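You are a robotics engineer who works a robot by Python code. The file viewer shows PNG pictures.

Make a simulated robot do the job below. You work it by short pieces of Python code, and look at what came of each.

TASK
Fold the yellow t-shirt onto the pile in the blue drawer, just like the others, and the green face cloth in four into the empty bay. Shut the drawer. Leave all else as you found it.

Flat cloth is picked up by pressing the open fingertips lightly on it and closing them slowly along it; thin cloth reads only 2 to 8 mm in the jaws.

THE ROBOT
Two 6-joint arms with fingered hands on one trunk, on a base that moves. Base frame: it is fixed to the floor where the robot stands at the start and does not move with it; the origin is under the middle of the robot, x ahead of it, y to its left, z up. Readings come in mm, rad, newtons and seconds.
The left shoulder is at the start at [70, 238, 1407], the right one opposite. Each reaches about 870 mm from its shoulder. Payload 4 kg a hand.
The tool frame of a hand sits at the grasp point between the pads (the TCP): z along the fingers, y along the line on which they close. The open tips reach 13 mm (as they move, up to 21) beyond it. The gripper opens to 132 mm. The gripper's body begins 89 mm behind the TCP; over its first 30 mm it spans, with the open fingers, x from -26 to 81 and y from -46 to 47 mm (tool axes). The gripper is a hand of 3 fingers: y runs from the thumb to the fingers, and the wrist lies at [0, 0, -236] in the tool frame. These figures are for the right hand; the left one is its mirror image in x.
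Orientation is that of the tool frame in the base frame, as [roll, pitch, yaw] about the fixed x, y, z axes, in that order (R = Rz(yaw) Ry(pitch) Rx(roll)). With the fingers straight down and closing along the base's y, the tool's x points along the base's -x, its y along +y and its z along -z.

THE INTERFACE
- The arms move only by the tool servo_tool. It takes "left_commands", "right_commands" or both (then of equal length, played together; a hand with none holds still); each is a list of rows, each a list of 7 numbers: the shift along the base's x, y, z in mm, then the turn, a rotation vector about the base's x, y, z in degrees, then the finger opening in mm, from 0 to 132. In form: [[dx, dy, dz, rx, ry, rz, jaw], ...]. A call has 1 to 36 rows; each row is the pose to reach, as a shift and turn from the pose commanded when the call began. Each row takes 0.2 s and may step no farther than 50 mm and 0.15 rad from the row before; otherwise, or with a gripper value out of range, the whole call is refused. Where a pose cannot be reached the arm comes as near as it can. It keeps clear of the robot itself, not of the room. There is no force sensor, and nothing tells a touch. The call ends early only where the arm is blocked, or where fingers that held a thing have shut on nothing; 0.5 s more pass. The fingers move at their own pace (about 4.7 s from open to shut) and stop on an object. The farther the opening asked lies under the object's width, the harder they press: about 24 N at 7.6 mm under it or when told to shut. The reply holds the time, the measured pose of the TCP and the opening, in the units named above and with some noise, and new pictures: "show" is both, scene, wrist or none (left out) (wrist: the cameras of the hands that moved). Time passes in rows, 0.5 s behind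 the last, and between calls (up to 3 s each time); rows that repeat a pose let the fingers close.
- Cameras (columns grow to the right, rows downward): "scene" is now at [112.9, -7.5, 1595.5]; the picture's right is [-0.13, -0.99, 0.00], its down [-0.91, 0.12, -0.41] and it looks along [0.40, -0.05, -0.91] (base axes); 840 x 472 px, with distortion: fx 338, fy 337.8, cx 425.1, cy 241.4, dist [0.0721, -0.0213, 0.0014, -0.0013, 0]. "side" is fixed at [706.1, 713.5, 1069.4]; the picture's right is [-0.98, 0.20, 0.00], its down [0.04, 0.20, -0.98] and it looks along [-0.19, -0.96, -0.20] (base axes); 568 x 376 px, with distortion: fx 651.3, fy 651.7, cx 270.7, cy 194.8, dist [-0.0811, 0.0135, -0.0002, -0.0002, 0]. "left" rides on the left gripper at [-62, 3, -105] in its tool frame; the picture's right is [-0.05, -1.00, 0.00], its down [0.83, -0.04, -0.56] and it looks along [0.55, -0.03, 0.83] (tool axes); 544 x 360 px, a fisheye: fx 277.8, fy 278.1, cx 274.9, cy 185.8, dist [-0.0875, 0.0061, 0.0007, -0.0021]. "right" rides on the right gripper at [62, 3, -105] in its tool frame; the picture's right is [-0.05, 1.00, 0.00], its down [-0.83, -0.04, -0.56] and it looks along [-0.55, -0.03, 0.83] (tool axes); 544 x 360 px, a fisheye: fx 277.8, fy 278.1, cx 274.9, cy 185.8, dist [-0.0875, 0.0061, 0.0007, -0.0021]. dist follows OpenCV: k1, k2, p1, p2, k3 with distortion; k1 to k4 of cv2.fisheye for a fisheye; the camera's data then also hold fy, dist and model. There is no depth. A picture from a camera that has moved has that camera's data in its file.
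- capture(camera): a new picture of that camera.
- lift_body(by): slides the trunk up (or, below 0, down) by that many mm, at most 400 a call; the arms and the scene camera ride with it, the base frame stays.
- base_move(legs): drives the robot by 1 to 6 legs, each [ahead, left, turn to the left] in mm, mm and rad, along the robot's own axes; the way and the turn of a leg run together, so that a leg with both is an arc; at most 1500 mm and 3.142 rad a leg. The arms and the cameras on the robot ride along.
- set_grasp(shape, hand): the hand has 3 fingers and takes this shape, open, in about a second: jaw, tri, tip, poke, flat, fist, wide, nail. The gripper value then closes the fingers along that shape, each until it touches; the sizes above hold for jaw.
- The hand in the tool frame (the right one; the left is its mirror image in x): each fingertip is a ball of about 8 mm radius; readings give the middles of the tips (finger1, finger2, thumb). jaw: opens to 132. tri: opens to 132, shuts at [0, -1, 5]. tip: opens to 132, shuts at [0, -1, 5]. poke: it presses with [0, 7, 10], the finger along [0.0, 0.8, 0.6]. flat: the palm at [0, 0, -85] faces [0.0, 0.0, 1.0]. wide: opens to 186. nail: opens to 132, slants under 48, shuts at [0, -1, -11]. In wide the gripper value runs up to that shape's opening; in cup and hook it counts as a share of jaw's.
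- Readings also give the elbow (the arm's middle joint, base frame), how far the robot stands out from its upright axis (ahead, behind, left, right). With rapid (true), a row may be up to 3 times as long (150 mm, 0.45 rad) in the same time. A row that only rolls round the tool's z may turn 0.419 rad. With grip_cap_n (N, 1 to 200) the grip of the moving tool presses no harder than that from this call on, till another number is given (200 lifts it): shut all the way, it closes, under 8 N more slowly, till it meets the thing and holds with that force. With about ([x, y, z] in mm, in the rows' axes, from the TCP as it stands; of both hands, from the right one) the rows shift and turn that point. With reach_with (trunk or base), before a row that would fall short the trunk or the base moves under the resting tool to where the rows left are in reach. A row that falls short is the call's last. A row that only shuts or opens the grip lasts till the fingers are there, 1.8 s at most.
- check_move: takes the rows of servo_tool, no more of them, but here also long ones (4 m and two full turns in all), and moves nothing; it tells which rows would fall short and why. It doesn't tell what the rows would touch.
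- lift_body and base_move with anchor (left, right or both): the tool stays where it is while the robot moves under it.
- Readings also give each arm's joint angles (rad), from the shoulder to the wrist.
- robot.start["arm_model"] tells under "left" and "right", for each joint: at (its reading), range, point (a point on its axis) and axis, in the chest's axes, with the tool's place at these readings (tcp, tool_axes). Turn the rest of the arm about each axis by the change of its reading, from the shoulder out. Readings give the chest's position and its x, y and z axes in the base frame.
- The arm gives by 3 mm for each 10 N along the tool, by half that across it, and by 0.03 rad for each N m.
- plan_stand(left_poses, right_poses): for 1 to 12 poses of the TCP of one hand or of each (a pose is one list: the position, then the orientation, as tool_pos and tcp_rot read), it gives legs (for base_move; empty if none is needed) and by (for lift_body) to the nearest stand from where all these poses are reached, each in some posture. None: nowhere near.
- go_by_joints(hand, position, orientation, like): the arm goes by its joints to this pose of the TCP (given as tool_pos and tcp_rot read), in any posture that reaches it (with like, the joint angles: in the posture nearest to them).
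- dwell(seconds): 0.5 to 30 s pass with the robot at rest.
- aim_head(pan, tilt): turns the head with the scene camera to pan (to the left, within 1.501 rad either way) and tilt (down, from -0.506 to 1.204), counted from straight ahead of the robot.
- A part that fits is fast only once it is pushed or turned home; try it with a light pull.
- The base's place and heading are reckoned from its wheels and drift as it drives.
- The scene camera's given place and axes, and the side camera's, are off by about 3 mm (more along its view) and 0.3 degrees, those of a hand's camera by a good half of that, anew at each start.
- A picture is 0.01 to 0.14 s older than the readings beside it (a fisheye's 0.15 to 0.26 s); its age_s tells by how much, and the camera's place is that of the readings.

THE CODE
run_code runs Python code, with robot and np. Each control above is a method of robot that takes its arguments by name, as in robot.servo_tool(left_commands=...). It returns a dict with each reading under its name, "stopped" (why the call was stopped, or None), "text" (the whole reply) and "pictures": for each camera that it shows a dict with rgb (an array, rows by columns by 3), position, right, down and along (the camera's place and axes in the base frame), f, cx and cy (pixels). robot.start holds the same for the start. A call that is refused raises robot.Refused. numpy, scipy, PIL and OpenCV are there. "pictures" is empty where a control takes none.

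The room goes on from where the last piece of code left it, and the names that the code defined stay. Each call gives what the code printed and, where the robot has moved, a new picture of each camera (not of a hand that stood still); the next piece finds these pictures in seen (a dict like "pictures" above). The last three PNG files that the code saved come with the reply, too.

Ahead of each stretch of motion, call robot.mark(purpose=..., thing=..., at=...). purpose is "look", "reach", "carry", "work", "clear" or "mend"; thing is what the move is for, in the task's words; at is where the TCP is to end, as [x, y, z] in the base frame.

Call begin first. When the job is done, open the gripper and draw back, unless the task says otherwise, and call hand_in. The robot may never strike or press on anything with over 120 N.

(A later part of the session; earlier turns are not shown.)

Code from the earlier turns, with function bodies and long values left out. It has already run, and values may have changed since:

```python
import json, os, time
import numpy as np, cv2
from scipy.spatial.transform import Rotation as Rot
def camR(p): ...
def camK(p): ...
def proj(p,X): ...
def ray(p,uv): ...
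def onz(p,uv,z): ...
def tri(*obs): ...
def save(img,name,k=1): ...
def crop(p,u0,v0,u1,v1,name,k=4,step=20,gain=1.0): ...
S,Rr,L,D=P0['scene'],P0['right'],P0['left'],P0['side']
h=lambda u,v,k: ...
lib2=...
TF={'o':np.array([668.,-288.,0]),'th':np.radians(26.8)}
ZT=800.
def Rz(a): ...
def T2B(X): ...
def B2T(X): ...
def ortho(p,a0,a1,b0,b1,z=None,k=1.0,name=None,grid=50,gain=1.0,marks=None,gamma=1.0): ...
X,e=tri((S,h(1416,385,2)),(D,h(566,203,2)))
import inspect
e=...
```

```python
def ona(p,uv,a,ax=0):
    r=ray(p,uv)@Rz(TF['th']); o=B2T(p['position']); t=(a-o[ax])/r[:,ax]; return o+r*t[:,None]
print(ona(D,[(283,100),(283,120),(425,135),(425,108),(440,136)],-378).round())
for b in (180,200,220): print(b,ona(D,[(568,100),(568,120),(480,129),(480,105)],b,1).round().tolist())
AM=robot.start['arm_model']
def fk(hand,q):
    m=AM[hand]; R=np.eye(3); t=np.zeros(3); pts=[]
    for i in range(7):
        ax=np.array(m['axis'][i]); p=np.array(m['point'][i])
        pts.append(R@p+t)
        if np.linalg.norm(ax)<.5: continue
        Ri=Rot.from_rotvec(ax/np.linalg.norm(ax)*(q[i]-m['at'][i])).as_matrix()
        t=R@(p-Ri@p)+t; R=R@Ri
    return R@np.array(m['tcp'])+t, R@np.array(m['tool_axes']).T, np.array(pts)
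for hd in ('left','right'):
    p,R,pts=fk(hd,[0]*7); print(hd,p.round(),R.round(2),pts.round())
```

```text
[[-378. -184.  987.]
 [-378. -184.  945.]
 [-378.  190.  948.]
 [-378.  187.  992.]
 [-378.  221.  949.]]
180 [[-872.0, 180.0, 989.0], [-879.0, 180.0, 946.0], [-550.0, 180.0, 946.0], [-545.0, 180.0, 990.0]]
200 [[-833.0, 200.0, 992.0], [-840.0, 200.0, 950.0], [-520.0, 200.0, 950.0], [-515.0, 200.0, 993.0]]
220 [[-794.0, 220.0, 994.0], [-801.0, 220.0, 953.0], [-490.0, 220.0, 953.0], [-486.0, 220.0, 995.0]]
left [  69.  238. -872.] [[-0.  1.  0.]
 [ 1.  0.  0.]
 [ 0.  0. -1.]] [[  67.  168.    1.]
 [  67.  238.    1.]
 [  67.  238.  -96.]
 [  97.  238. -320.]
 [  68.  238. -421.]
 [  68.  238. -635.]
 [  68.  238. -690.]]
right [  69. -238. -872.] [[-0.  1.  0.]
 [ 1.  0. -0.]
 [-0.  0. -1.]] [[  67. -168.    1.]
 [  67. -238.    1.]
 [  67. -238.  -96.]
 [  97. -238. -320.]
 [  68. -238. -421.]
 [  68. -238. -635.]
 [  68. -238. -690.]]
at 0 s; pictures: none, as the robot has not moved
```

```python
lib3=r'''
from scipy.spatial.transform import Slerp
from scipy.interpolate import PchipInterpolator
ST={}
def sync(r,hands=('left','right')):
    for hd in hands:
        ST[hd]=[np.array(r[hd+'_tool_pos'],float),Rot.from_euler('xyz',r[hd+'_tcp_rot']).as_matrix(),ST[hd][2] if hd in ST else 132.]
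    ST['r']=r
def ori(z,y):
    z=np.array(z,float); z/=np.linalg.norm(z); y=np.array(y,float); y=y-z*(y@z); y/=np.linalg.norm(y)
    return np.stack([np.cross(y,z),y,z],1)
def oriT(yaw=0,tilt=0,tdir=0):
    # table frame. yaw: direction of tool y (thumb->fingers) from +a to +b; tips lean by tilt towards direction tdir
    R=ori([0,0,-1],[np.cos(np.radians(yaw)),np.sin(np.radians(yaw)),0])
    t=np.radians(tdir); ax=np.array([np.sin(t),-np.cos(t),0])
    return Rot.from_rotvec(ax*np.radians(tilt)).as_matrix()@R
def cur(hd):
    p,R,j=ST[hd]; return B2T(p),Rz(TF['th']).T@R,j
def meas(hd,r=None):
    r=r or ST['r']; return B2T(r[hd+'_tool_pos']),Rz(TF['th']).T@Rot.from_euler('xyz',r[hd+'_tcp_rot']).as_matrix(),r[hd+'_gripper_width']
def plan(wp,step=40.,ang=0.13,smooth=True,ease=True,n=None):
    # wp: {hand:[(p,R,jaw),...]} table frame, None keeps. all hands the same number of waypoints
    W={}
    for hd,l in wp.items():
        w=[cur(hd)]
        for p,R,j in l: w.append((w[-1][0] if p is None else np.array(p,float), w[-1][1] if R is None else R, w[-1][2] if j is None else j))
        W[hd]=w
    m=len(next(iter(W.values()))); steps=np.broadcast_to(step,(m-1,))
    dur=np.array([max(1e-3,max(max(np.linalg.norm(w[i+1][0]-w[i][0])/steps[i],Rot.from_matrix(w[i+1][1]@w[i][1].T).magnitude()/ang) for w in W.values())) for i in range(m-1)])
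    t=np.r_[0,np.cumsum(dur)]; T=t[-1]
    N=n or max(1,int(np.ceil(T+(1 if ease and T>2 else 0))))
    while True:
        if ease and N>3:
            v=np.ones(N); v[0]=v[-1]=.5; ts=np.cumsum(v)/v.sum()*T
        else: ts=np.arange(1,N+1)/N*T
        ts=np.minimum(ts,T); out={}; ok=True
        for hd,w in W.items():
            P=np.array([x[0] for x in w])
            pp=PchipInterpolator(t,P)(ts) if (smooth and m>2) else np.stack([np.interp(ts,t,P[:,i]) for i in range(3)],1)
            RR=Slerp(t,Rot.from_matrix([x[1] for x in w]))(ts)
            jj=[w[min(m-1,max(1,np.searchsorted(t,x-1e-9)))][2] for x in ts]
            out[hd]=[(pp[i],RR[i].as_matrix(),jj[i]) for i in range(N)]
            ch=[w[0]]+out[hd]
            for a,b in zip(ch,ch[1:]):
                if np.linalg.norm(a[0]-b[0])>49.5 or Rot.from_matrix(a[1]@b[1].T).magnitude()>0.148: ok=False
        if ok: return out
        N+=1
def torows(hd,seq):
    p0,R0,_=ST[hd]; Q=Rz(TF['th'])
    return [[float(x) for x in np.r_[T2B(p)-p0,np.degrees(Rot.from_matrix(Q@R@R0.T).as_rotvec()),j]] for p,R,j in seq]
def status(r=None):
    r=r or ST['r']
    for hd in ('left','right'):
        p,R,j=meas(hd,r); print(hd,p.round(1),'cmd',cur(hd)[0].round(1),'z',R[:,2].round(2),'y',R[:,1].round(2),'jaw',j,'q',r[hd+'_joint angles'],'elbow',B2T(r[hd+'_elbow']).round())
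    x,y,hh=r['robot x, y, heading']; print('t',r['time'],'robot',B2T([x,y,0])[:2].round(),round(np.degrees(hh-TF['th']),1),'chest z',r['chest position'][2],'stopped',r['stopped'])
def play(out,show='none',**kw):
    N=len(next(iter(out.values()))); k=int(np.ceil(N/36)); cuts=np.linspace(0,N,k+1).round().astype(int)
    for i0,i1 in zip(cuts,cuts[1:]):
        args={hd+'_commands':torows(hd,s[i0:i1]) for hd,s in out.items()}
        if show!='none' and i1==N: args['show']=show
        r=robot.servo_tool(**args,**kw); ST['r']=r
        for hd,s in out.items():
            p,R,j=s[i1-1]; ST[hd]=[T2B(p),Rz(TF['th'])@R,j]
        if r['stopped']:
            print('STOPPED',r['stopped']); print(r['text']); sync(r,list(out)); raise RuntimeError('stopped')
        for hd in out:
            e=np.linalg.norm(np.array(r[hd+'_tool_pos'])-ST[hd][0])
            if e>12: print('LAG',hd,round(e,1)); print(r['text'])
    return r
def move(left=None,right=None,step=40.,ang=0.13,smooth=True,ease=True,n=None,**kw):
    wp={k:v for k,v in (('left',left),('right',right)) if v is not None}
    return play(plan(wp,step,ang,smooth,ease,n),**kw)
def check(left=None,right=None):
    wp={k:v for k,v in (('left',left),('right',right)) if v is not None}; args={}
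    for hd,l in wp.items():
        w=[cur(hd)]
        for p,R,j in l: w.append((w[-1][0] if p is None else np.array(p,float), w[-1][1] if R is None else R, w[-1][2] if j is None else j))
        args[hd+'_commands']=torows(hd,w[1:])
    r=robot.check_move(**args); print(r['text']); return r
def mark(purpose,thing,at): robot.mark(purpose=purpose,thing=thing,at=[float(x) for x in T2B(at).round()])
def cap(c): return robot.capture(camera=c)['pictures'][c]
'''
open('/workdir/lib3.py','w').write(lib3); exec(lib3)
sync(robot.start); status()
Rh=oriT(0,50,0); print(Rh.round(2))
H=np.array([-39.,335,712])
r=check(right=[([-120,290,900],oriT(30,25,0),45),(H-70*Rh[:,2],Rh,45),(H,Rh,45),(H+[-200,0,0],Rh,0),(H+[-300,0,0],Rh,0),(H+[-400,0,0],Rh,0)])
print({k:v for k,v in r.items() if k!='text'})
```

```text
left [ 50.3 533.2 940.5] cmd [ 50.3 533.2 940.5] z [-0.  0. -1.] y [ 0.45  0.89 -0.  ] jaw 131.8 q [0.202, -0.089, 0.0, 1.714, -0.094, -1.915, 1.557] elbow [-227.  671. 1100.]
right [-127.4  167.5  969.9] cmd [-127.4  167.5  969.9] z [-0.  0. -1.] y [0.45 0.89 0.  ] jaw 131.8 q [0.246, -0.141, 0.0, 1.747, -0.148, -1.99, -1.599] elbow [-396.  307. 1106.]
t 0.0 robot [-470.  558.] -26.9 chest z 1406.4 stopped None
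[[ 0.    0.64  0.77]
 [ 1.    0.    0.  ]
 [ 0.    0.77 -0.64]]
right hand would fall short: row 1, 2, 3, 4 (row 1: the arm would meet the robot's body; short by 121.0 mm and 0.611 rad; another posture of the arm reaches the last pose; with reach_with the robot looks for a place from which the rows are in reach)
right fingertips at the last pose, as now bent (base frame): [[165.0, -153.0, 766.0], [175.0, -175.0, 766.0], [84.0, -207.0, 653.0]]
{'stopped': None, 'right hand would fall short': "row 1, 2, 3, 4 (row 1: the arm would meet the robot's body; short by 121.0 mm and 0.611 rad; another posture of the arm reaches the last pose; with reach_with the robot looks for a place from which the rows are in reach)", 'right fingertips at the last pose, as now bent (base frame)': [[165.0, -153.0, 766.0], [175.0, -175.0, 766.0], [84.0, -207.0, 653.0]], 'pictures': {}}
at 0 s; pictures: scene, side
```

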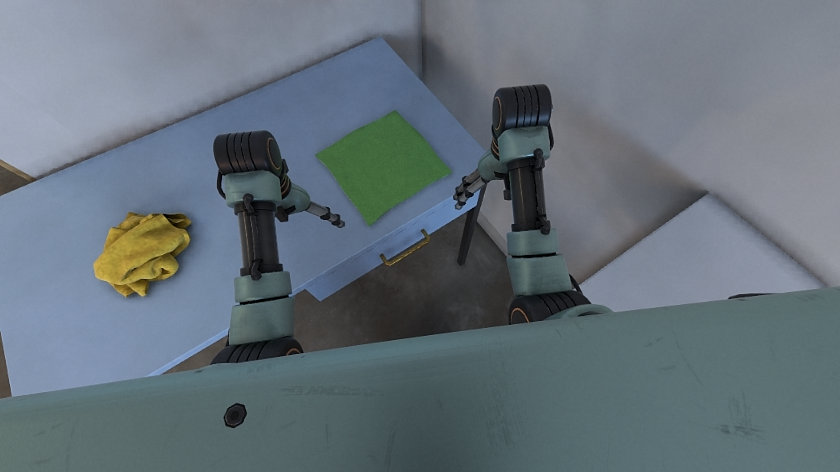

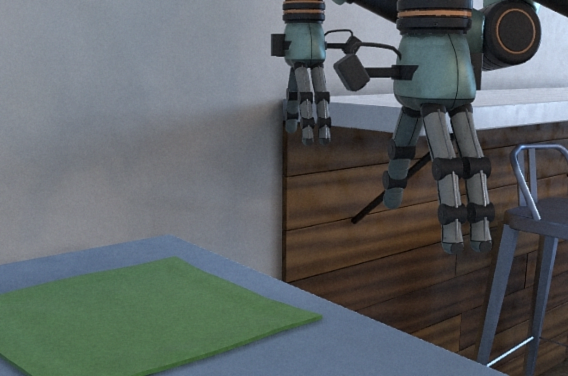

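```python
lib4=r'''
from scipy.optimize import least_squares
AM=robot.start['arm_model']
def fk(hand,q):
    m=AM[hand]; R=np.eye(3); t=np.zeros(3); pts=[]
    for i in range(7):
        ax=np.array(m['axis'][i]); p=np.array(m['point'][i])
        pts.append(R@p+t)
        if np.linalg.norm(ax)<.5: continue
        Ri=Rot.from_rotvec(ax/np.linalg.norm(ax)*(q[i]-m['at'][i])).as_matrix()
        t=R@(p-Ri@p)+t; R=R@Ri
    return R@np.array(m['tcp'])+t, R@np.array(m['tool_axes']).T, np.array(pts)
def stand_now():
    r=ST['r']; x,y,hh=r['robot x, y, heading']; c=B2T(r['chest position']); return (c[0],c[1],np.degrees(hh-TF['th']),c[2])
def ik(hand,p,R,stand=None,q0=None):
    a,b,hd,z=stand or stand_now(); Q=Rz(np.radians(hd))
    pc=Q.T@(np.array(p,float)-[a,b,z]); Rc=Q.T@R
    idx=[0,1,3,4,5,6]; rg=np.array(AM[hand]['range'])[idx]
    q0=np.array(ST['r'][hand+'_joint angles'] if q0 is None else q0,float)
    def f(x):
        q=np.zeros(7); q[idx]=x; pp,RR,_=fk(hand,q)
        return np.r_[pp-pc,200*Rot.from_matrix(RR@Rc.T).as_rotvec()]
    s=least_squares(f,np.clip(q0[idx],rg[:,0]+1e-3,rg[:,1]-1e-3),bounds=(rg[:,0],rg[:,1]),xtol=1e-5,ftol=1e-6)
    q=np.zeros(7); q[idx]=s.x; pts=fk(hand,q)[2]@Q.T+[a,b,z]
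    return q,float(np.linalg.norm(s.fun)),pts
def ikpath(hand,l,stand=None,q0=None,verbose=True):
    res=[]
    for w in l:
        q0,e,pts=ik(hand,w[0],w[1],stand,q0); res.append((q0,e))
        if verbose: print(hand[0],np.round(w[0]),'q',q0[[0,1,3,4,5,6]].round(2),'err',round(e,1),'elbow',pts[3].round(),'wrist',pts[5].round())
    return res
'''
open('/workdir/lib4.py','w').write(lib4); exec(lib4)
path=[([-120,290,900],oriT(30,25,0),45),(H-70*Rh[:,2],Rh,45),(H,Rh,45),(H+[-200,0,0],Rh,0),(H+[-300,0,0],Rh,0),(H+[-400,0,0],Rh,0)]
_=ikpath('right',path)
# map inward limit in robot frame with fingers down / tilted
def chk1(hd,pB,RB):
    p0,R0,_=ST[hd]
    row=[float(x) for x in np.r_[np.array(pB)-p0,np.degrees(Rot.from_matrix(RB@R0.T).as_rotvec()),132]]
    r=robot.check_move(**{hd+'_commands':[row]})
    return r
for x in (300,400,500,560):
    for y in (-180,-150,-120,-90,-60):
        RB=ori([0,0,-1],[1,1,0]); r=chk1('right',[x,y,850],RB)
        q,e,pts=ik('right',B2T([x,y,850]),Rz(TF['th']).T@RB)
        print(x,y,q[[0,1,3,5]].round(2),round(e),r['text'].split('\n')[0][:130])
```

```text
r [-120  290  900] q [-0.24 -0.4   1.91 -0.1  -1.31 -1.16] err 10.4 elbow [-490.  444. 1113.] wrist [-223.  275. 1111.]
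r [-93. 335. 757.] q [-0.25 -0.28  1.24  0.71 -0.32 -1.25] err 0.0 elbow [-512.  415. 1101.] wrist [-274.  335.  909.]
r [-39. 335. 712.] q [ 0.06 -0.26  0.72  1.5  -0.16 -1.99] err 0.0 elbow [-429.  366. 1100.] wrist [-220.  335.  864.]
r [-239.  335.  712.] q [-0.49 -0.13  1.25  1.61 -0.32 -2.06] err 0.0 elbow [-602.  408. 1113.] wrist [-420.  335.  864.]
r [-339.  335.  712.] q [-0.67 -0.03  1.29  2.03 -0.39 -2.41] err 0.0 elbow [-664.  404. 1138.] wrist [-520.  335.  864.]
r [-439.  335.  712.] q [-0.81  0.07  1.23  2.41 -0.54 -2.72] err 0.0 elbow [-708.  390. 1163.] wrist [-620.  335.  864.]
300 -180 [-0.37 -0.26  1.98 -1.59] 0 right hand would fall short: row 1 (row 1: the arm would meet the robot's body; short by 160.0 mm and 0.576 rad; no clear posture 
300 -150 [-0.38 -0.4   1.96 -1.55] 0 right hand would fall short: row 1 (row 1: the arm would meet the robot's body; short by 191.0 mm and 0.698 rad; no clear posture 
300 -120 [-0.36 -0.4   1.92 -1.56] 17 right hand would fall short: row 1 (row 1: the arm would meet the robot's body; short by 208.0 mm and 0.733 rad; no clear posture 
300 -90 [-0.33 -0.4   1.87 -1.58] 34 right hand would fall short: row 1 (row 1: the arm would meet the robot's body; short by 224.0 mm and 0.733 rad; no clear posture 
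300 -60 [-0.3  -0.4   1.82 -1.59] 51 right hand would fall short: row 1 (row 1: the arm would meet the robot's body; short by 241.0 mm and 0.75 rad; no clear posture r
400 -180 [-0.05 -0.19  1.7  -1.65] 0 right hand would fall short: row 1 (row 1: the arm would meet the robot's body; short by 59.0 mm and 0.314 rad; the last pose is i
400 -150 [-0.05 -0.28  1.68 -1.62] 0 right hand would fall short: row 1 (row 1: the arm would meet the robot's body; short by 123.0 mm and 0.646 rad; no clear posture 
400 -120 [-0.06 -0.37  1.65 -1.59] 0 right hand would fall short: row 1 (row 1: the arm would meet the robot's body; short by 144.0 mm and 0.716 rad; no clear posture 
400 -90 [-0.03 -0.4   1.6  -1.59] 11 right hand would fall short: row 1 (row 1: the arm would meet the robot's body; short by 165.0 mm and 0.733 rad; no clear posture 
400 -60 [ 0.01 -0.4   1.53 -1.59] 28 right hand would fall short: row 1 (row 1: the arm would meet the robot's body; short by 187.0 mm and 0.75 rad; no clear posture r
500 -180 [ 0.27 -0.14  1.32 -1.59] 0 every row is in reach
500 -150 [ 0.28 -0.2   1.29 -1.58] 0 right hand would fall short: row 1 (row 1: the arm would meet the robot's body; short by 91.0 mm and 0.541 rad; no clear posture r
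500 -120 [ 0.29 -0.27  1.26 -1.56] 0 right hand would fall short: row 1 (row 1: the arm would meet the robot's body; short by 124.0 mm and 0.681 rad; no clear posture 
500 -90 [ 0.3  -0.33  1.21 -1.53] 0 right hand would fall short: row 1 (row 1: the arm would meet the robot's body; short by 147.0 mm and 0.716 rad; no clear posture 
500 -60 [ 0.32 -0.39  1.16 -1.51] 0 right hand would fall short: row 1 (row 1: the arm would meet the robot's body; short by 170.0 mm and 0.733 rad; no clear posture 
560 -180 [ 0.5  -0.11  0.98 -1.49] 0 every row is in reach
560 -150 [ 0.51 -0.17  0.95 -1.47] 0 every row is in reach
560 -120 [ 0.53 -0.22  0.91 -1.45] 0 right hand would fall short: row 1 (row 1: the arm would meet the robot's body; short by 135.0 mm and 0.646 rad; another posture o
560 -90 [ 0.55 -0.27  0.85 -1.43] 0 right hand would fall short: row 1 (row 1: the arm would meet the robot's body; short by 161.0 mm and 0.716 rad; the last pose is 
560 -60 [ 0.59 -0.32  0.76 -1.39] 0 right hand would fall short: row 1 (row 1: the arm would meet the robot's body; short by 183.0 mm and 0.733 rad; the last pose is
at 0 s; pictures: scene, side
```

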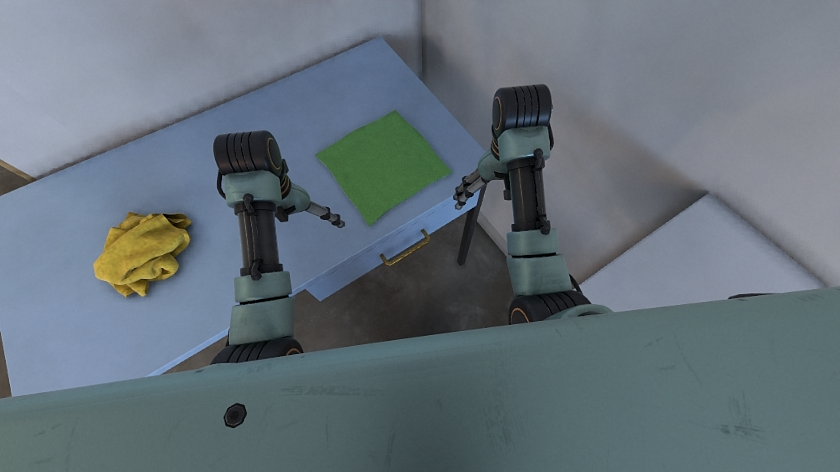

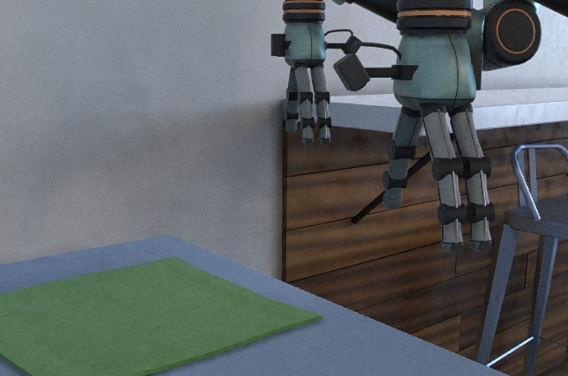

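```python
chest=np.array(robot.start['chest position'])
def rowq(hd,q):
    p,R,_=fk(hd,q); p0,R0,_=ST[hd]
    return [float(x) for x in np.r_[p+chest-p0,np.degrees(Rot.from_matrix(R@R0.T).as_rotvec()),132]]
t0=time.time()
for q1,q4 in ((-0.8,1.8),(-0.4,1.8),(0,1.5),(0.3,1.3),(0.6,1.1),(0.8,0.9),(1.0,0.8),(1.2,0.6)):
    line=''
    for q2 in (-0.05,-0.1,-0.13,-0.16,-0.2,-0.25,-0.3,-0.35,-0.39):
        q6=max(-1.9,-(q1+q4))
        rows=[rowq('right',[q1,0,0,q4,0,q6,-1.6]),rowq('right',[q1,q2,0,q4,0,q6,-1.6])]
        tx=robot.check_move(right_commands=rows)['text'].split('\n')[0]
        line+=f' {q2}:'+('ok' if 'every' in tx else 'body' if 'body' in tx else 'x')
    print(q1,q4,fk('right',[q1,-.16,0,q4,0,0,0])[2][5].round(),line)
print(time.time()-t0)
```

```text
-0.8 1.8 [ 111. -193. -437.]  -0.05:ok -0.1:ok -0.13:ok -0.16:ok -0.2:body -0.25:body -0.3:body -0.35:body -0.39:body
-0.4 1.8 [ 278. -193. -386.]  -0.05:ok -0.1:ok -0.13:ok -0.16:ok -0.2:body -0.25:body -0.3:body -0.35:body -0.39:body
0 1.5 [ 410. -178. -367.]  -0.05:ok -0.1:ok -0.13:ok -0.16:ok -0.2:body -0.25:body -0.3:body -0.35:body -0.39:body
0.3 1.3 [ 505. -169. -311.]  -0.05:ok -0.1:ok -0.13:ok -0.16:ok -0.2:body -0.25:body -0.3:body -0.35:body -0.39:body
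0.6 1.1 [ 586. -160. -230.]  -0.05:ok -0.1:ok -0.13:ok -0.16:ok -0.2:ok -0.25:ok -0.3:body -0.35:body -0.39:body
0.8 0.9 [ 630. -152. -184.]  -0.05:ok -0.1:ok -0.13:ok -0.16:ok -0.2:ok -0.25:ok -0.3:ok -0.35:body -0.39:body
1.0 0.8 [ 661. -148. -100.]  -0.05:ok -0.1:ok -0.13:ok -0.16:ok -0.2:ok -0.25:ok -0.3:ok -0.35:ok -0.39:body
1.2 0.6 [ 683. -143.  -41.]  -0.05:x -0.1:x -0.13:x -0.16:x -0.2:x -0.25:x -0.3:x -0.35:x -0.39:x
5.5777528285980225
at 0 s; pictures: scene, side
```

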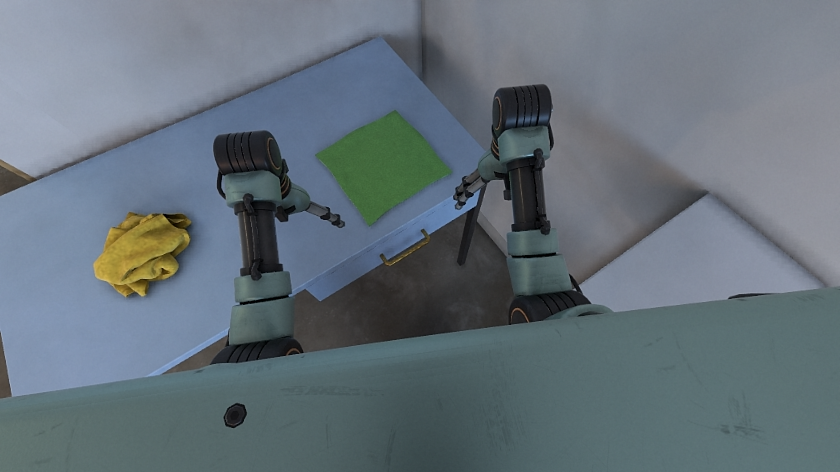

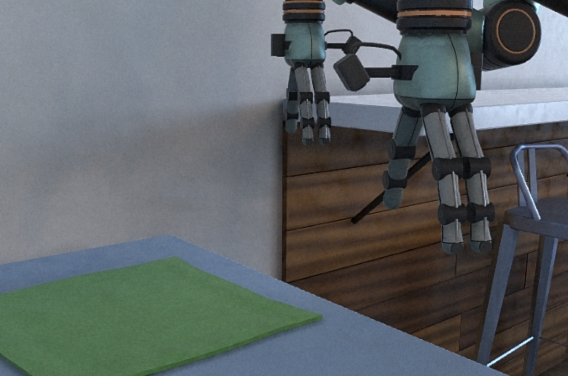

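```python
lib5=r'''
def drive(a,b,hd=0,**kw):
    x,y,hh=ST['r']['robot x, y, heading']; tgt=T2B([a,b,0])[:2]; th=TF['th']+np.radians(hd)-hh
    d=Rz(-hh)[:2,:2]@(tgt-[x,y])
    if abs(th)>1e-3:
        V=np.array([[np.sin(th),-(1-np.cos(th))],[1-np.cos(th),np.sin(th)]])/th; d=np.linalg.solve(V,d)
    r=robot.base_move(legs=[[float(d[0]),float(d[1]),float(th)]],**kw); sync(r); status(); return r
def lift(by,**kw):
    r=robot.lift_body(by=float(by),**kw); sync(r); status(); return r
'''
open('/workdir/lib5.py','w').write(lib5); exec(lib5)
_=ikpath('right',[(H-70*Rh[:,2],Rh,45),(H,Rh,45),(H+[-200,0,0],Rh,0),(H+[-400,0,0],Rh,0)],stand=(-570,575,0,1406),q0=[0,0,0,1,0,-.5,0])
mark('reach','blue drawer',H)
r=drive(-570,575,0)
```

```text
r [-93. 335. 757.] q [-0.2   0.01  1.27  0.01 -0.2  -0.01] err 0.0 elbow [-536.  336. 1086.] wrist [-274.  335.  909.]
r [-39. 335. 712.] q [ 0.1   0.    0.77 -0.57  0.01  0.58] err 0.0 elbow [-441.  336. 1091.] wrist [-220.  335.  864.]
r [-239.  335.  712.] q [-0.48  0.01  1.26 -0.01  0.08  0.02] err 0.0 elbow [-623.  336. 1108.] wrist [-420.  335.  864.]
r [-439.  335.  712.] q [-0.82  0.01  1.22  0.    0.47  0.  ] err 0.0 elbow [-717.  336. 1166.] wrist [-620.  335.  864.]
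left [-94.9 788.8 939.8] cmd [-94.9 788.8 939.8] z [-0.01  0.   -1.  ] y [-0.  1.  0.] jaw 131.8 q [0.204, -0.089, 0.0, 1.71, -0.093, -1.915, 1.557] elbow [-405.  786. 1100.]
right [-86.8 382.1 969.2] cmd [-86.8 382.1 969.2] z [-0.  0. -1.] y [-0.  1.  0.] jaw 131.8 q [0.248, -0.141, 0.0, 1.744, -0.148, -1.99, -1.597] elbow [-391.  384. 1107.]
t 1.9 robot [-568.  576.] 0.3 chest z 1406.3 stopped None
at 2 s; pictures: scene, right, left, side
```

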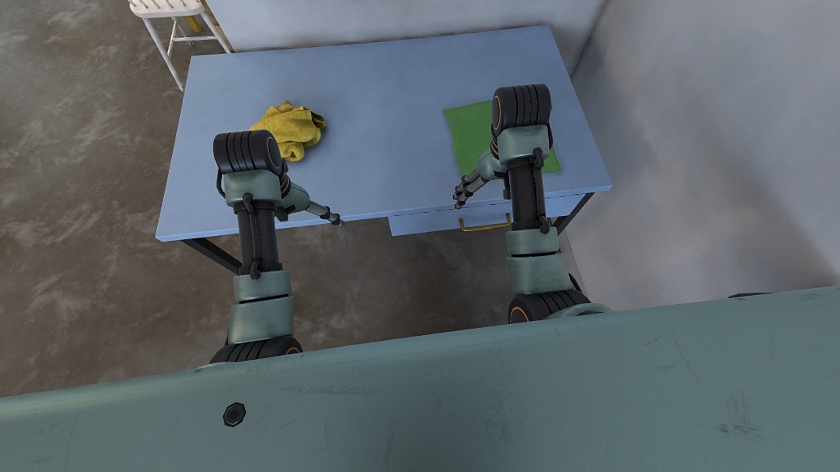

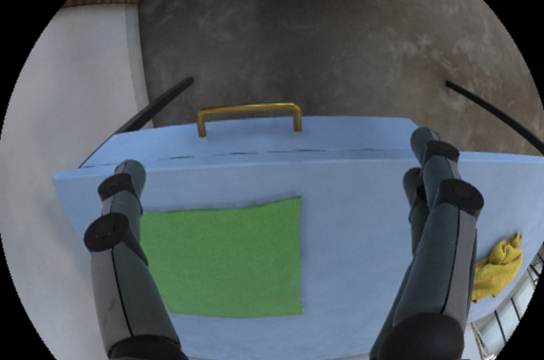

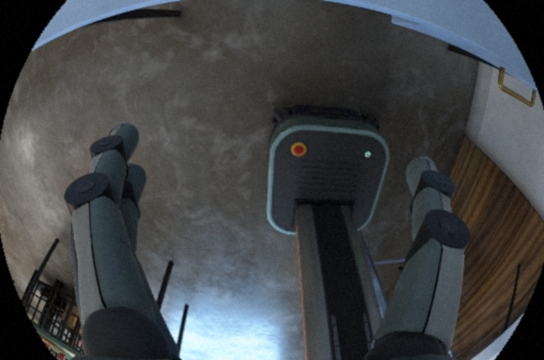

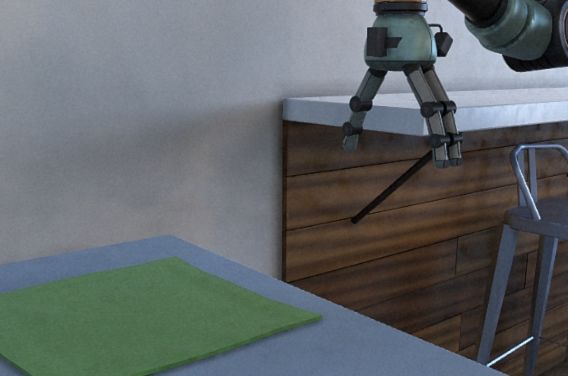

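```python
P1=dict(seen)
ortho(seen['scene'],-200,750,-100,1300,name='a.png')
crop(seen['right'],180,80,330,170,'b.png',7,10)
crop(seen['scene'],440,195,530,245,'c.png',10,10)
```

```text
at 2 s; pictures: a.png, b.png, c.png
```

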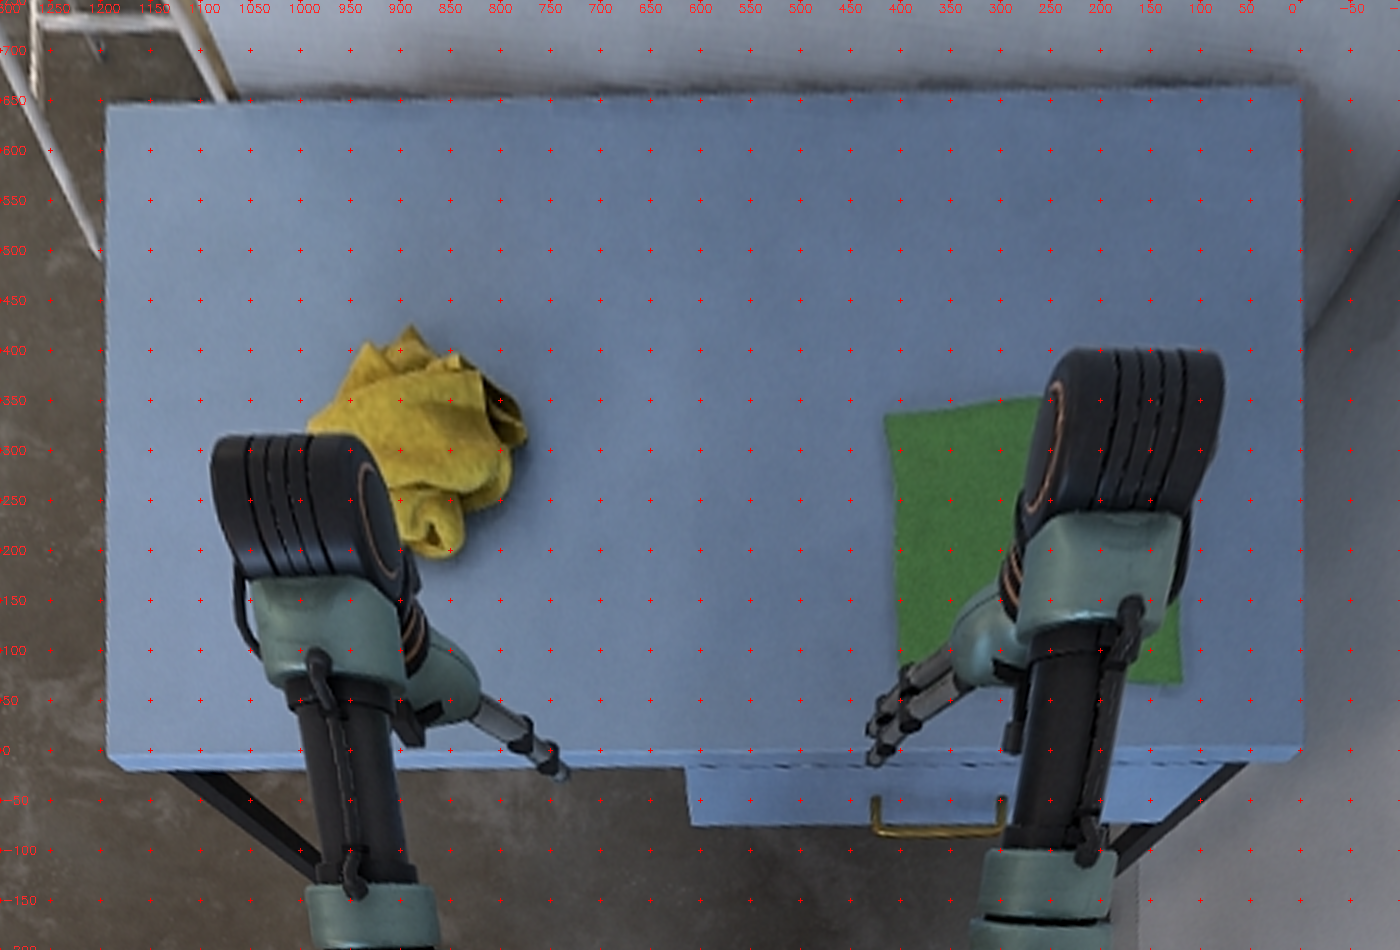

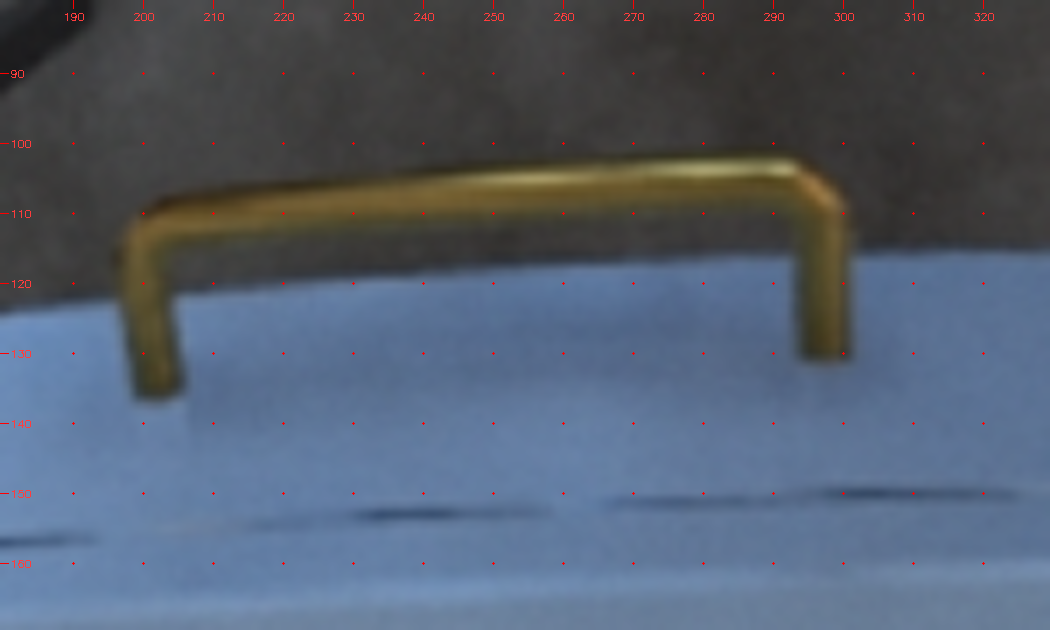

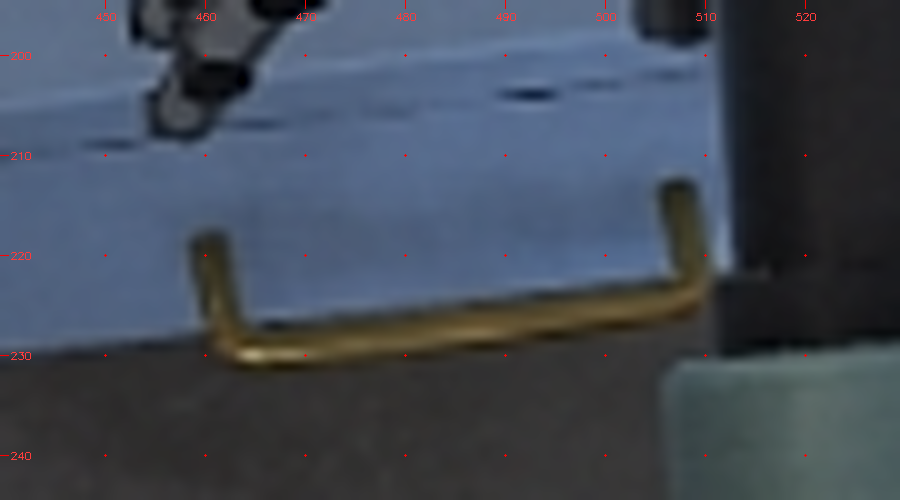

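```python
S,Rr,L=P1['scene'],P1['right'],P1['left']
for n,o in dict(rootR=((S,(507,213.3)),(Rr,(202,135.5))),rootL=((S,(460.3,218.5)),(Rr,(297.3,130))),bendR=((S,(508.5,223.7)),(Rr,(200.5,111.5))),bendL=((S,(462.7,229.2)),(Rr,(296.5,106)))).items():
    X,e=tri(*o); print(n,B2T(X).round(1),e)
print(B2T(onz(Rr,[(180,167),(260,163.5),(330,161)],800)).round(1))
print(ona(Rr,[(240,153),(310,150),(250,118),(320,115.5)],-2).round(1))
print(ona(S,[(492,204),(450,229),(510,222)],-2).round(1))
```

```text
rootR [  8.1 263.  689.7] [2.2, 2.2]
rootL [ -3.3 409.1 714.9] [1.3, 1.3]
bendR [-39.4 274.8 715.8] [1.8, 1.8]
bendL [-39.1 408.3 715.6] [1.3, 1.3]
[[  1.  264.7 800. ]
 [  2.3 361.3 800. ]
 [  2.4 441.2 800. ]]
[[ -2.  336.5 779.3]
 [ -2.  420.3 779.1]
 [ -2.  338.5 653.6]
 [ -2.  451.2 653.7]]
[[ -2.  324.9 776.6]
 [ -2.  434.  646. ]
 [ -2.  244.  647.9]]
at 2 s; pictures: none, as the robot has not moved
```

```python
H=np.array([-39.,340,715]); Rh=oriT(0,50,0)
path=[([-125,350,865],oriT(40,28,0),34),(H-55*Rh[:,2],Rh,34)]
r=check(right=path+[(H,Rh,34),(H+[-200,0,0],Rh,0),(H+[-400,0,0],Rh,0)])
if 'every' in r['text']:
    mark('reach','blue drawer handle',H)
    r=move(right=path,ang=0.12); status(); print(r['right_fingertips'])
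```

```text
right hand would fall short: row 4 (row 4: the arm can't take that pose from this posture; short by 72.0 mm and 0.0 rad; another posture of the arm reaches the last pose; with reach_with the robot looks for a place from which the rows are in reach)
right fingertips at the last pose, as now bent (base frame): [[161.0, -150.0, 770.0], [172.0, -171.0, 770.0], [80.0, -204.0, 657.0]]
at 2 s; pictures: scene, side
```

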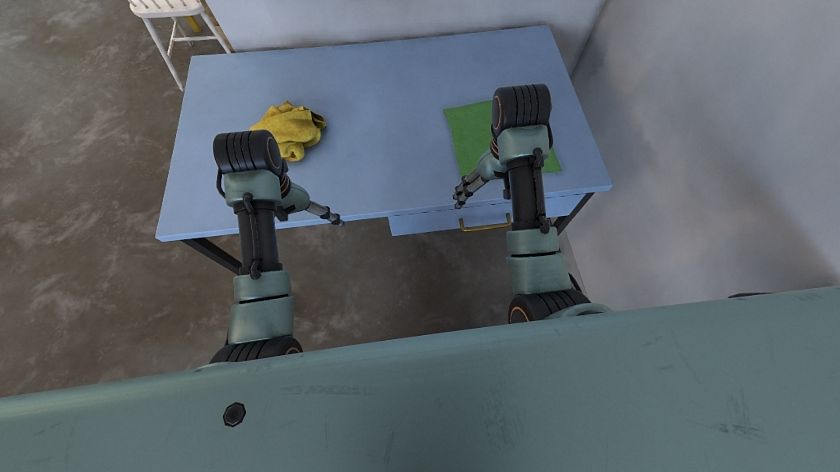

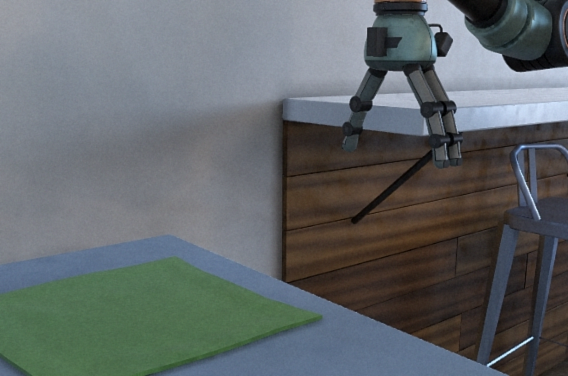

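```python
H=np.array([-40.,340,715]); Rh=oriT(0,35,0)
path=[([-115,352,865],oriT(40,20,0),30),(H-55*Rh[:,2],Rh,30)]
full=path+[(H,Rh,30)]+[(H+[-d,0,0],Rh,0) for d in (100,200,300,380)]
_=ikpath('right',full)
r=check(right=full)
if 'every' in r['text']:
    mark('reach','blue drawer handle',H)
    r=move(right=path,ang=0.11); status(); print(r['right_fingertips'])
```

```text
r [-115  352  865] q [-0.15 -0.04  1.82 -0.04 -1.32 -0.7 ] err 0.0 elbow [-513.  352. 1086.] wrist [-196.  352. 1087.]
r [-72. 340. 760.] q [-0.1   0.    1.33 -0.   -0.63  0.01] err 0.0 elbow [-496.  338. 1085.] wrist [-207.  340.  954.]
r [-40. 340. 715.] q [ 0.09  0.    0.96 -0.01 -0.44  0.01] err 0.0 elbow [-435.  339. 1091.] wrist [-176.  340.  909.]
r [-140.  340.  715.] q [-0.23 -0.    1.29 -0.01 -0.45  0.01] err 0.0 elbow [-537.  339. 1088.] wrist [-276.  340.  909.]
r [-240.  340.  715.] q [-0.49 -0.    1.47 -0.01 -0.37  0.01] err 0.0 elbow [-620.  339. 1110.] wrist [-376.  340.  909.]
r [-340.  340.  715.] q [-0.72 -0.    1.54 -0.02 -0.2   0.02] err 0.0 elbow [-685.  339. 1147.] wrist [-476.  340.  909.]
r [-420.  340.  715.] q [-0.88 -0.    1.52 -0.1  -0.04  0.1 ] err 0.0 elbow [-722.  339. 1178.] wrist [-556.  340.  909.]
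every row is in reach
right fingertips at the last pose, as now bent (base frame): [[189.0, -136.0, 755.0], [199.0, -157.0, 755.0], [85.0, -202.0, 670.0]]
left [-96.9 788.8 940.6] cmd [-94.9 788.8 939.8] z [-0.  0. -1.] y [-0.  1.  0.] jaw 131.8 q [0.204, -0.089, 0.0, 1.71, -0.093, -1.915, 1.557] elbow [-405.  786. 1100.]
right [-74.6 340.2 761. ] cmd [-71.5 340.  760.1] z [ 0.57 -0.   -0.82] y [ 0.82 -0.    0.57] jaw 30.9 q [-0.103, -0.002, 0.0, 1.349, -0.007, -0.637, 0.009] elbow [-501.  339. 1085.]
t 5.8 robot [-568.  576.] 0.3 chest z 1406.4 stopped None
[[11.3, 21.9, 5.5], [-12.4, 21.9, 4.5], [0.1, -24.2, 3.7]]
at 6 s; pictures: scene, right, side
```

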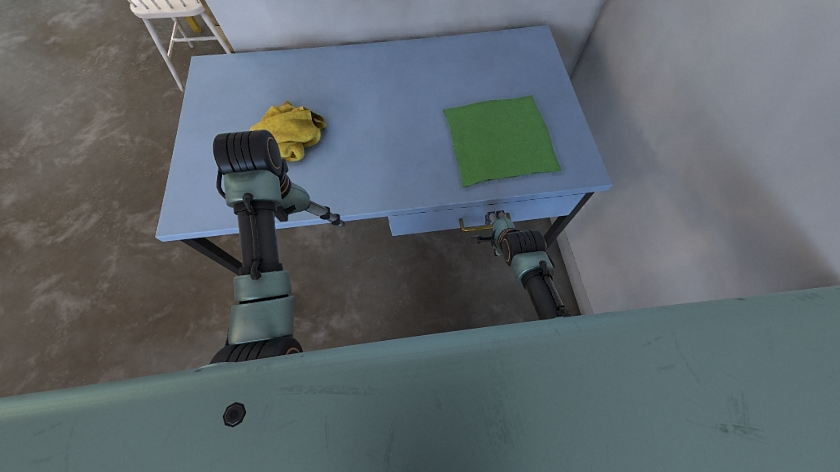

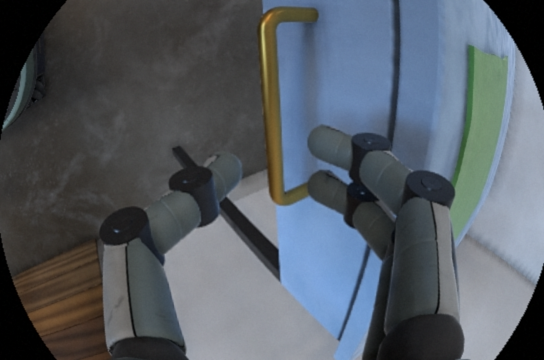

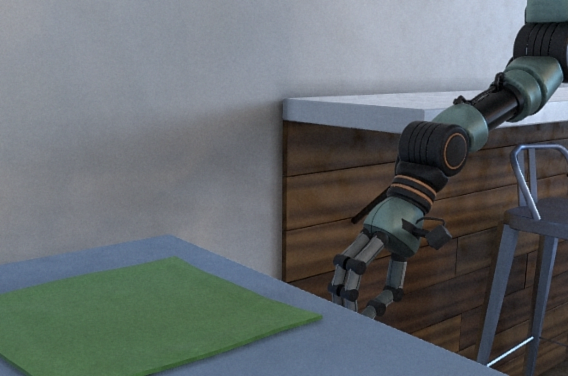

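```python
r=robot.capture(camera='right'); print([k for k in r]); 
Rr2=seen['right']
for n,o in dict(rootR=((Rr,(202,135.5)),(Rr2,(309,191))),rootL=((Rr,(297.3,130)),(Rr2,(315,16))),bendR=((Rr,(200.5,111.5)),(Rr2,(278,199))),bendL=((Rr,(296.5,106)),(Rr2,(268,16)))).items():
    X,e=tri(*o); print(n,B2T(X).round(1),e)
def intool(p,uv,hd,x):
    pos,R,_=meas(hd); o=R.T@(B2T(p['position'])-pos); rr=ray(p,uv)@Rz(TF['th'])@R
    return o+rr*((x-o[0])/rr[:,0])[:,None]
print(intool(Rr2,[(324,142)],'right',12).round(), intool(Rr2,[(370,141),(432,181),(191,176),(125,222)],'right',22).round())
```

```text
['stopped', 'text', 'taken', 'pictures']
rootR [-4.000e-01  2.674e+02  7.029e+02] [3.5, 3.5]
rootL [  1.7 410.2 705.5] [0.3, 0.3]
bendR [-35.9 272.8 703.4] [0.2, 0.2]
bendL [-33.1 410.1 699.7] [0.3, 0.3]
[[12. 21.  1.]] [[ 22.  35. -20.]
 [ 22.  47. -47.]
 [ 22. -24. -39.]
 [ 22. -37. -60.]]
at 6 s; pictures: none, as the robot has not moved
```

```python
S2=seen['scene']
crop(Rr2,240,0,520,360,'a.png',3.5,20)
crop(S2,440,195,530,245,'c.png',10,10)
ortho(S2,-200,750,-100,1300,name='b.png')
for n,o in dict(rootL=((S2,(460.3,218.5)),(Rr2,(315,16))),bendL=((S2,(462.7,229.2)),(Rr2,(268,16)))).items():
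    X,e=tri(*o); print(n,B2T(X).round(1),e)
for z in (700,707,714): print(z,B2T(onz(Rr2,[(315,16),(268,40),(270.5,100),(275,170),(309,191)],z)).round().tolist())
print(B2T(P1['right']['position']),B2T(P1['scene']['position']),B2T(S2['position']))
```

```text
rootL [ -6.4 408.8 715.3] [0.8, 0.8]
bendL [-44.  408.4 718.6] [1.3, 1.3]
700 [[7.0, 410.0, 700.0], [-34.0, 393.0, 700.0], [-35.0, 351.0, 700.0], [-35.0, 297.0, 700.0], [-1.0, 263.0, 700.0]]
707 [[0.0, 410.0, 707.0], [-39.0, 393.0, 707.0], [-40.0, 354.0, 707.0], [-40.0, 302.0, 707.0], [-7.0, 269.0, 707.0]]
714 [[-6.0, 409.0, 714.0], [-43.0, 394.0, 714.0], [-44.0, 356.0, 714.0], [-44.0, 307.0, 714.0], [-13.0, 276.0, 714.0]]
[-148.68630844  384.9930281  1074.9       ] [-453.20298015  568.84059171 1595.3       ] [-456.60122475  568.98869194 1595.6       ]
at 6 s; pictures: a.png, c.png, b.png
```

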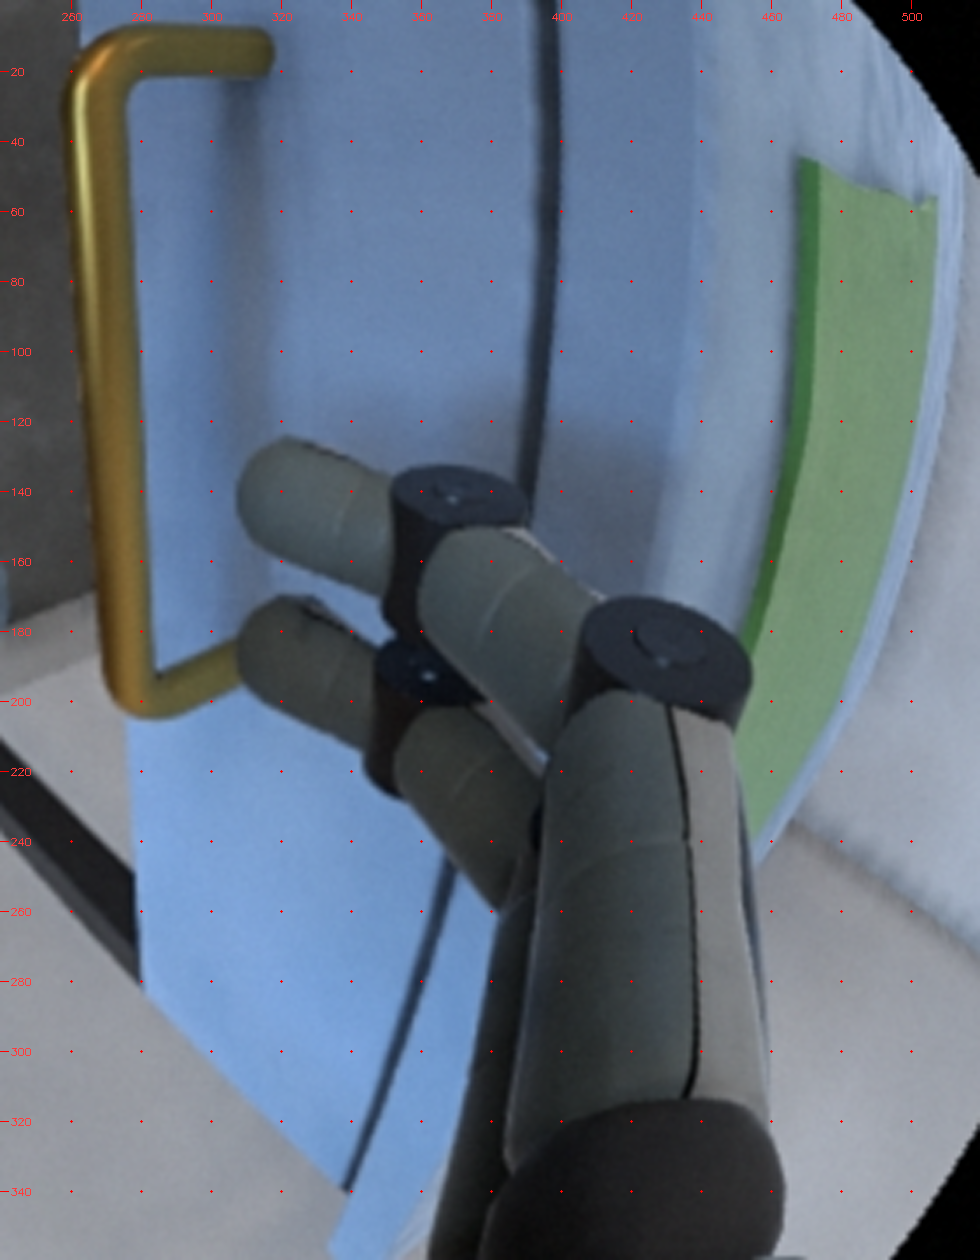

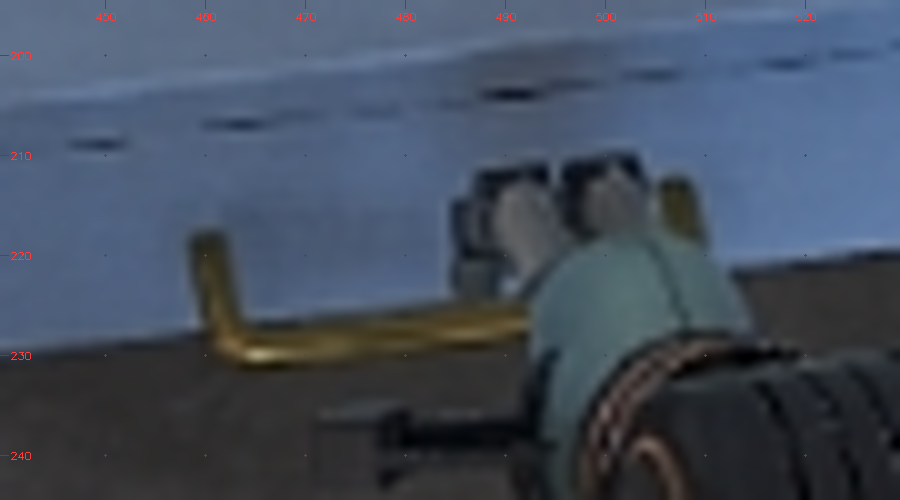

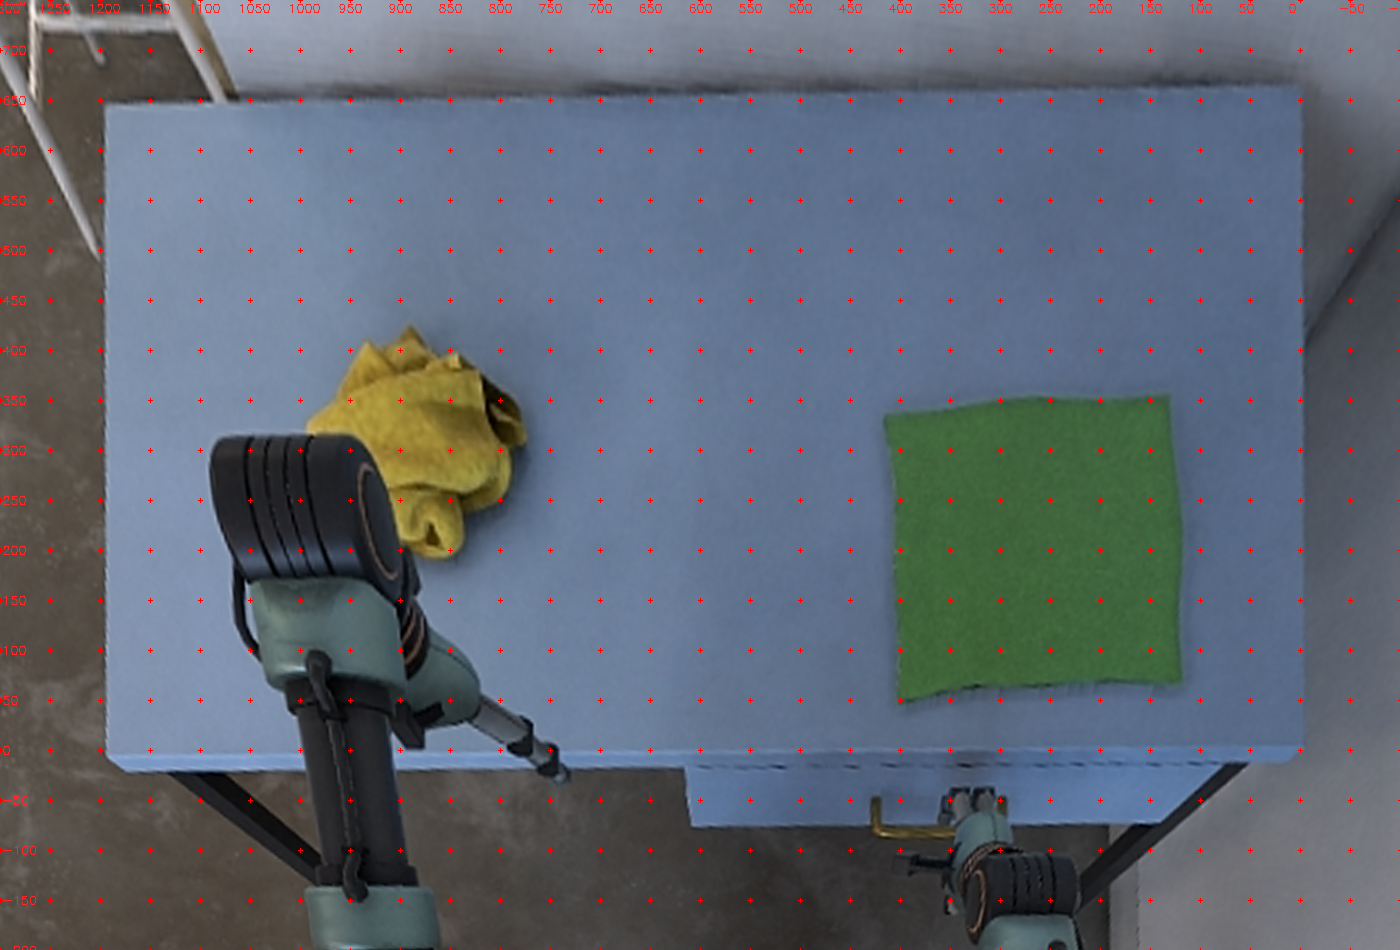

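```python
sync(ST['r'])
G=np.array([-39.5,340,710])
r=move(right=[(G,Rh,30)],step=22)
r=move(right=[(None,None,0)],n=1); status()
if r['right_gripper_width']>4:
    mark('work','blue drawer',G+[-270,0,0])
    r=move(right=[(G+[-270,-1,0],Rh,0)],step=25); status()
```

```text
left [-96.8 789.  940.6] cmd [-96.9 788.8 940.6] z [-0.  0. -1.] y [-0.  1.  0.] jaw 131.8 q [0.204, -0.087, 0.0, 1.71, -0.093, -1.915, 1.557] elbow [-406.  787. 1100.]
right [-39.1 339.6 710.9] cmd [-39.5 340.  710. ] z [ 0.57 -0.   -0.82] y [0.82 0.   0.57] jaw 8.5 q [0.11, 0.0, 0.0, 0.932, -0.007, -0.431, 0.01] elbow [-433.  339. 1091.]
t 9.4 robot [-568.  576.] 0.3 chest z 1406.4 stopped None
STOPPED stopped in row 8 (right hand): the held thing left the tool; the commanded pose is now the measured one
time: 11.3
left_tool_pos: [225.5, 372.3, 940.8]
left_tcp_rot: [-3.142, -0.003, -2.67]
left_gripper_width: 131.8
left_shape: jaw
left_fingertips: [[-12.4, 74.1, 5.1], [11.3, 74.6, 5.0], [0.4, -74.4, 4.4]]
left_joint angles: [0.206, -0.087, 0.0, 1.707, -0.093, -1.915, 1.557]
left_elbow: [-48.0, 232.0, 1100.0]
right_tool_pos: [331.2, -78.0, 712.1]
right_tcp_rot: [2.529, 0.002, 2.038]
right_gripper_width: 0.0
right_shape: jaw
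right_fingertips: [[11.4, 1.8, 4.0], [-11.4, 1.0, 4.6], [-0.2, -3.9, 1.9]]
right_joint angles: [-0.396, 0.0, 0.0, 1.405, -0.01, -0.394, 0.012]
right_elbow: [-15.0, -253.0, 1100.0]
right joints allow a turn about the tool's z of: [2.967, -2.967]
trunk travel left (down, up): [-852.0, 88.0]
robot x, y, heading: [-98.7, -30.1, 0.473]
stands out: [560.0, 260.0, 300.0, 290.0]
chest position: [-98.3, -29.6, 1406.4]
chest axes: [[0.8908, 0.4544, -0.0009], [-0.4544, 0.8908, 0.0001], [0.0008, 0.0003, 1.0]]
head pan, tilt: [-0.127, 1.148]
stopped in row 8 (right hand): the held thing left the tool; the commanded pose is now the measured one
Traceback (most recent call last):
  File "code19", line 8, in <module>
    r=move(right=[(G+[-270,-1,0],Rh,0)],step=25); status()
RuntimeError: stopped
at 11 s; pictures: scene, right, side
```

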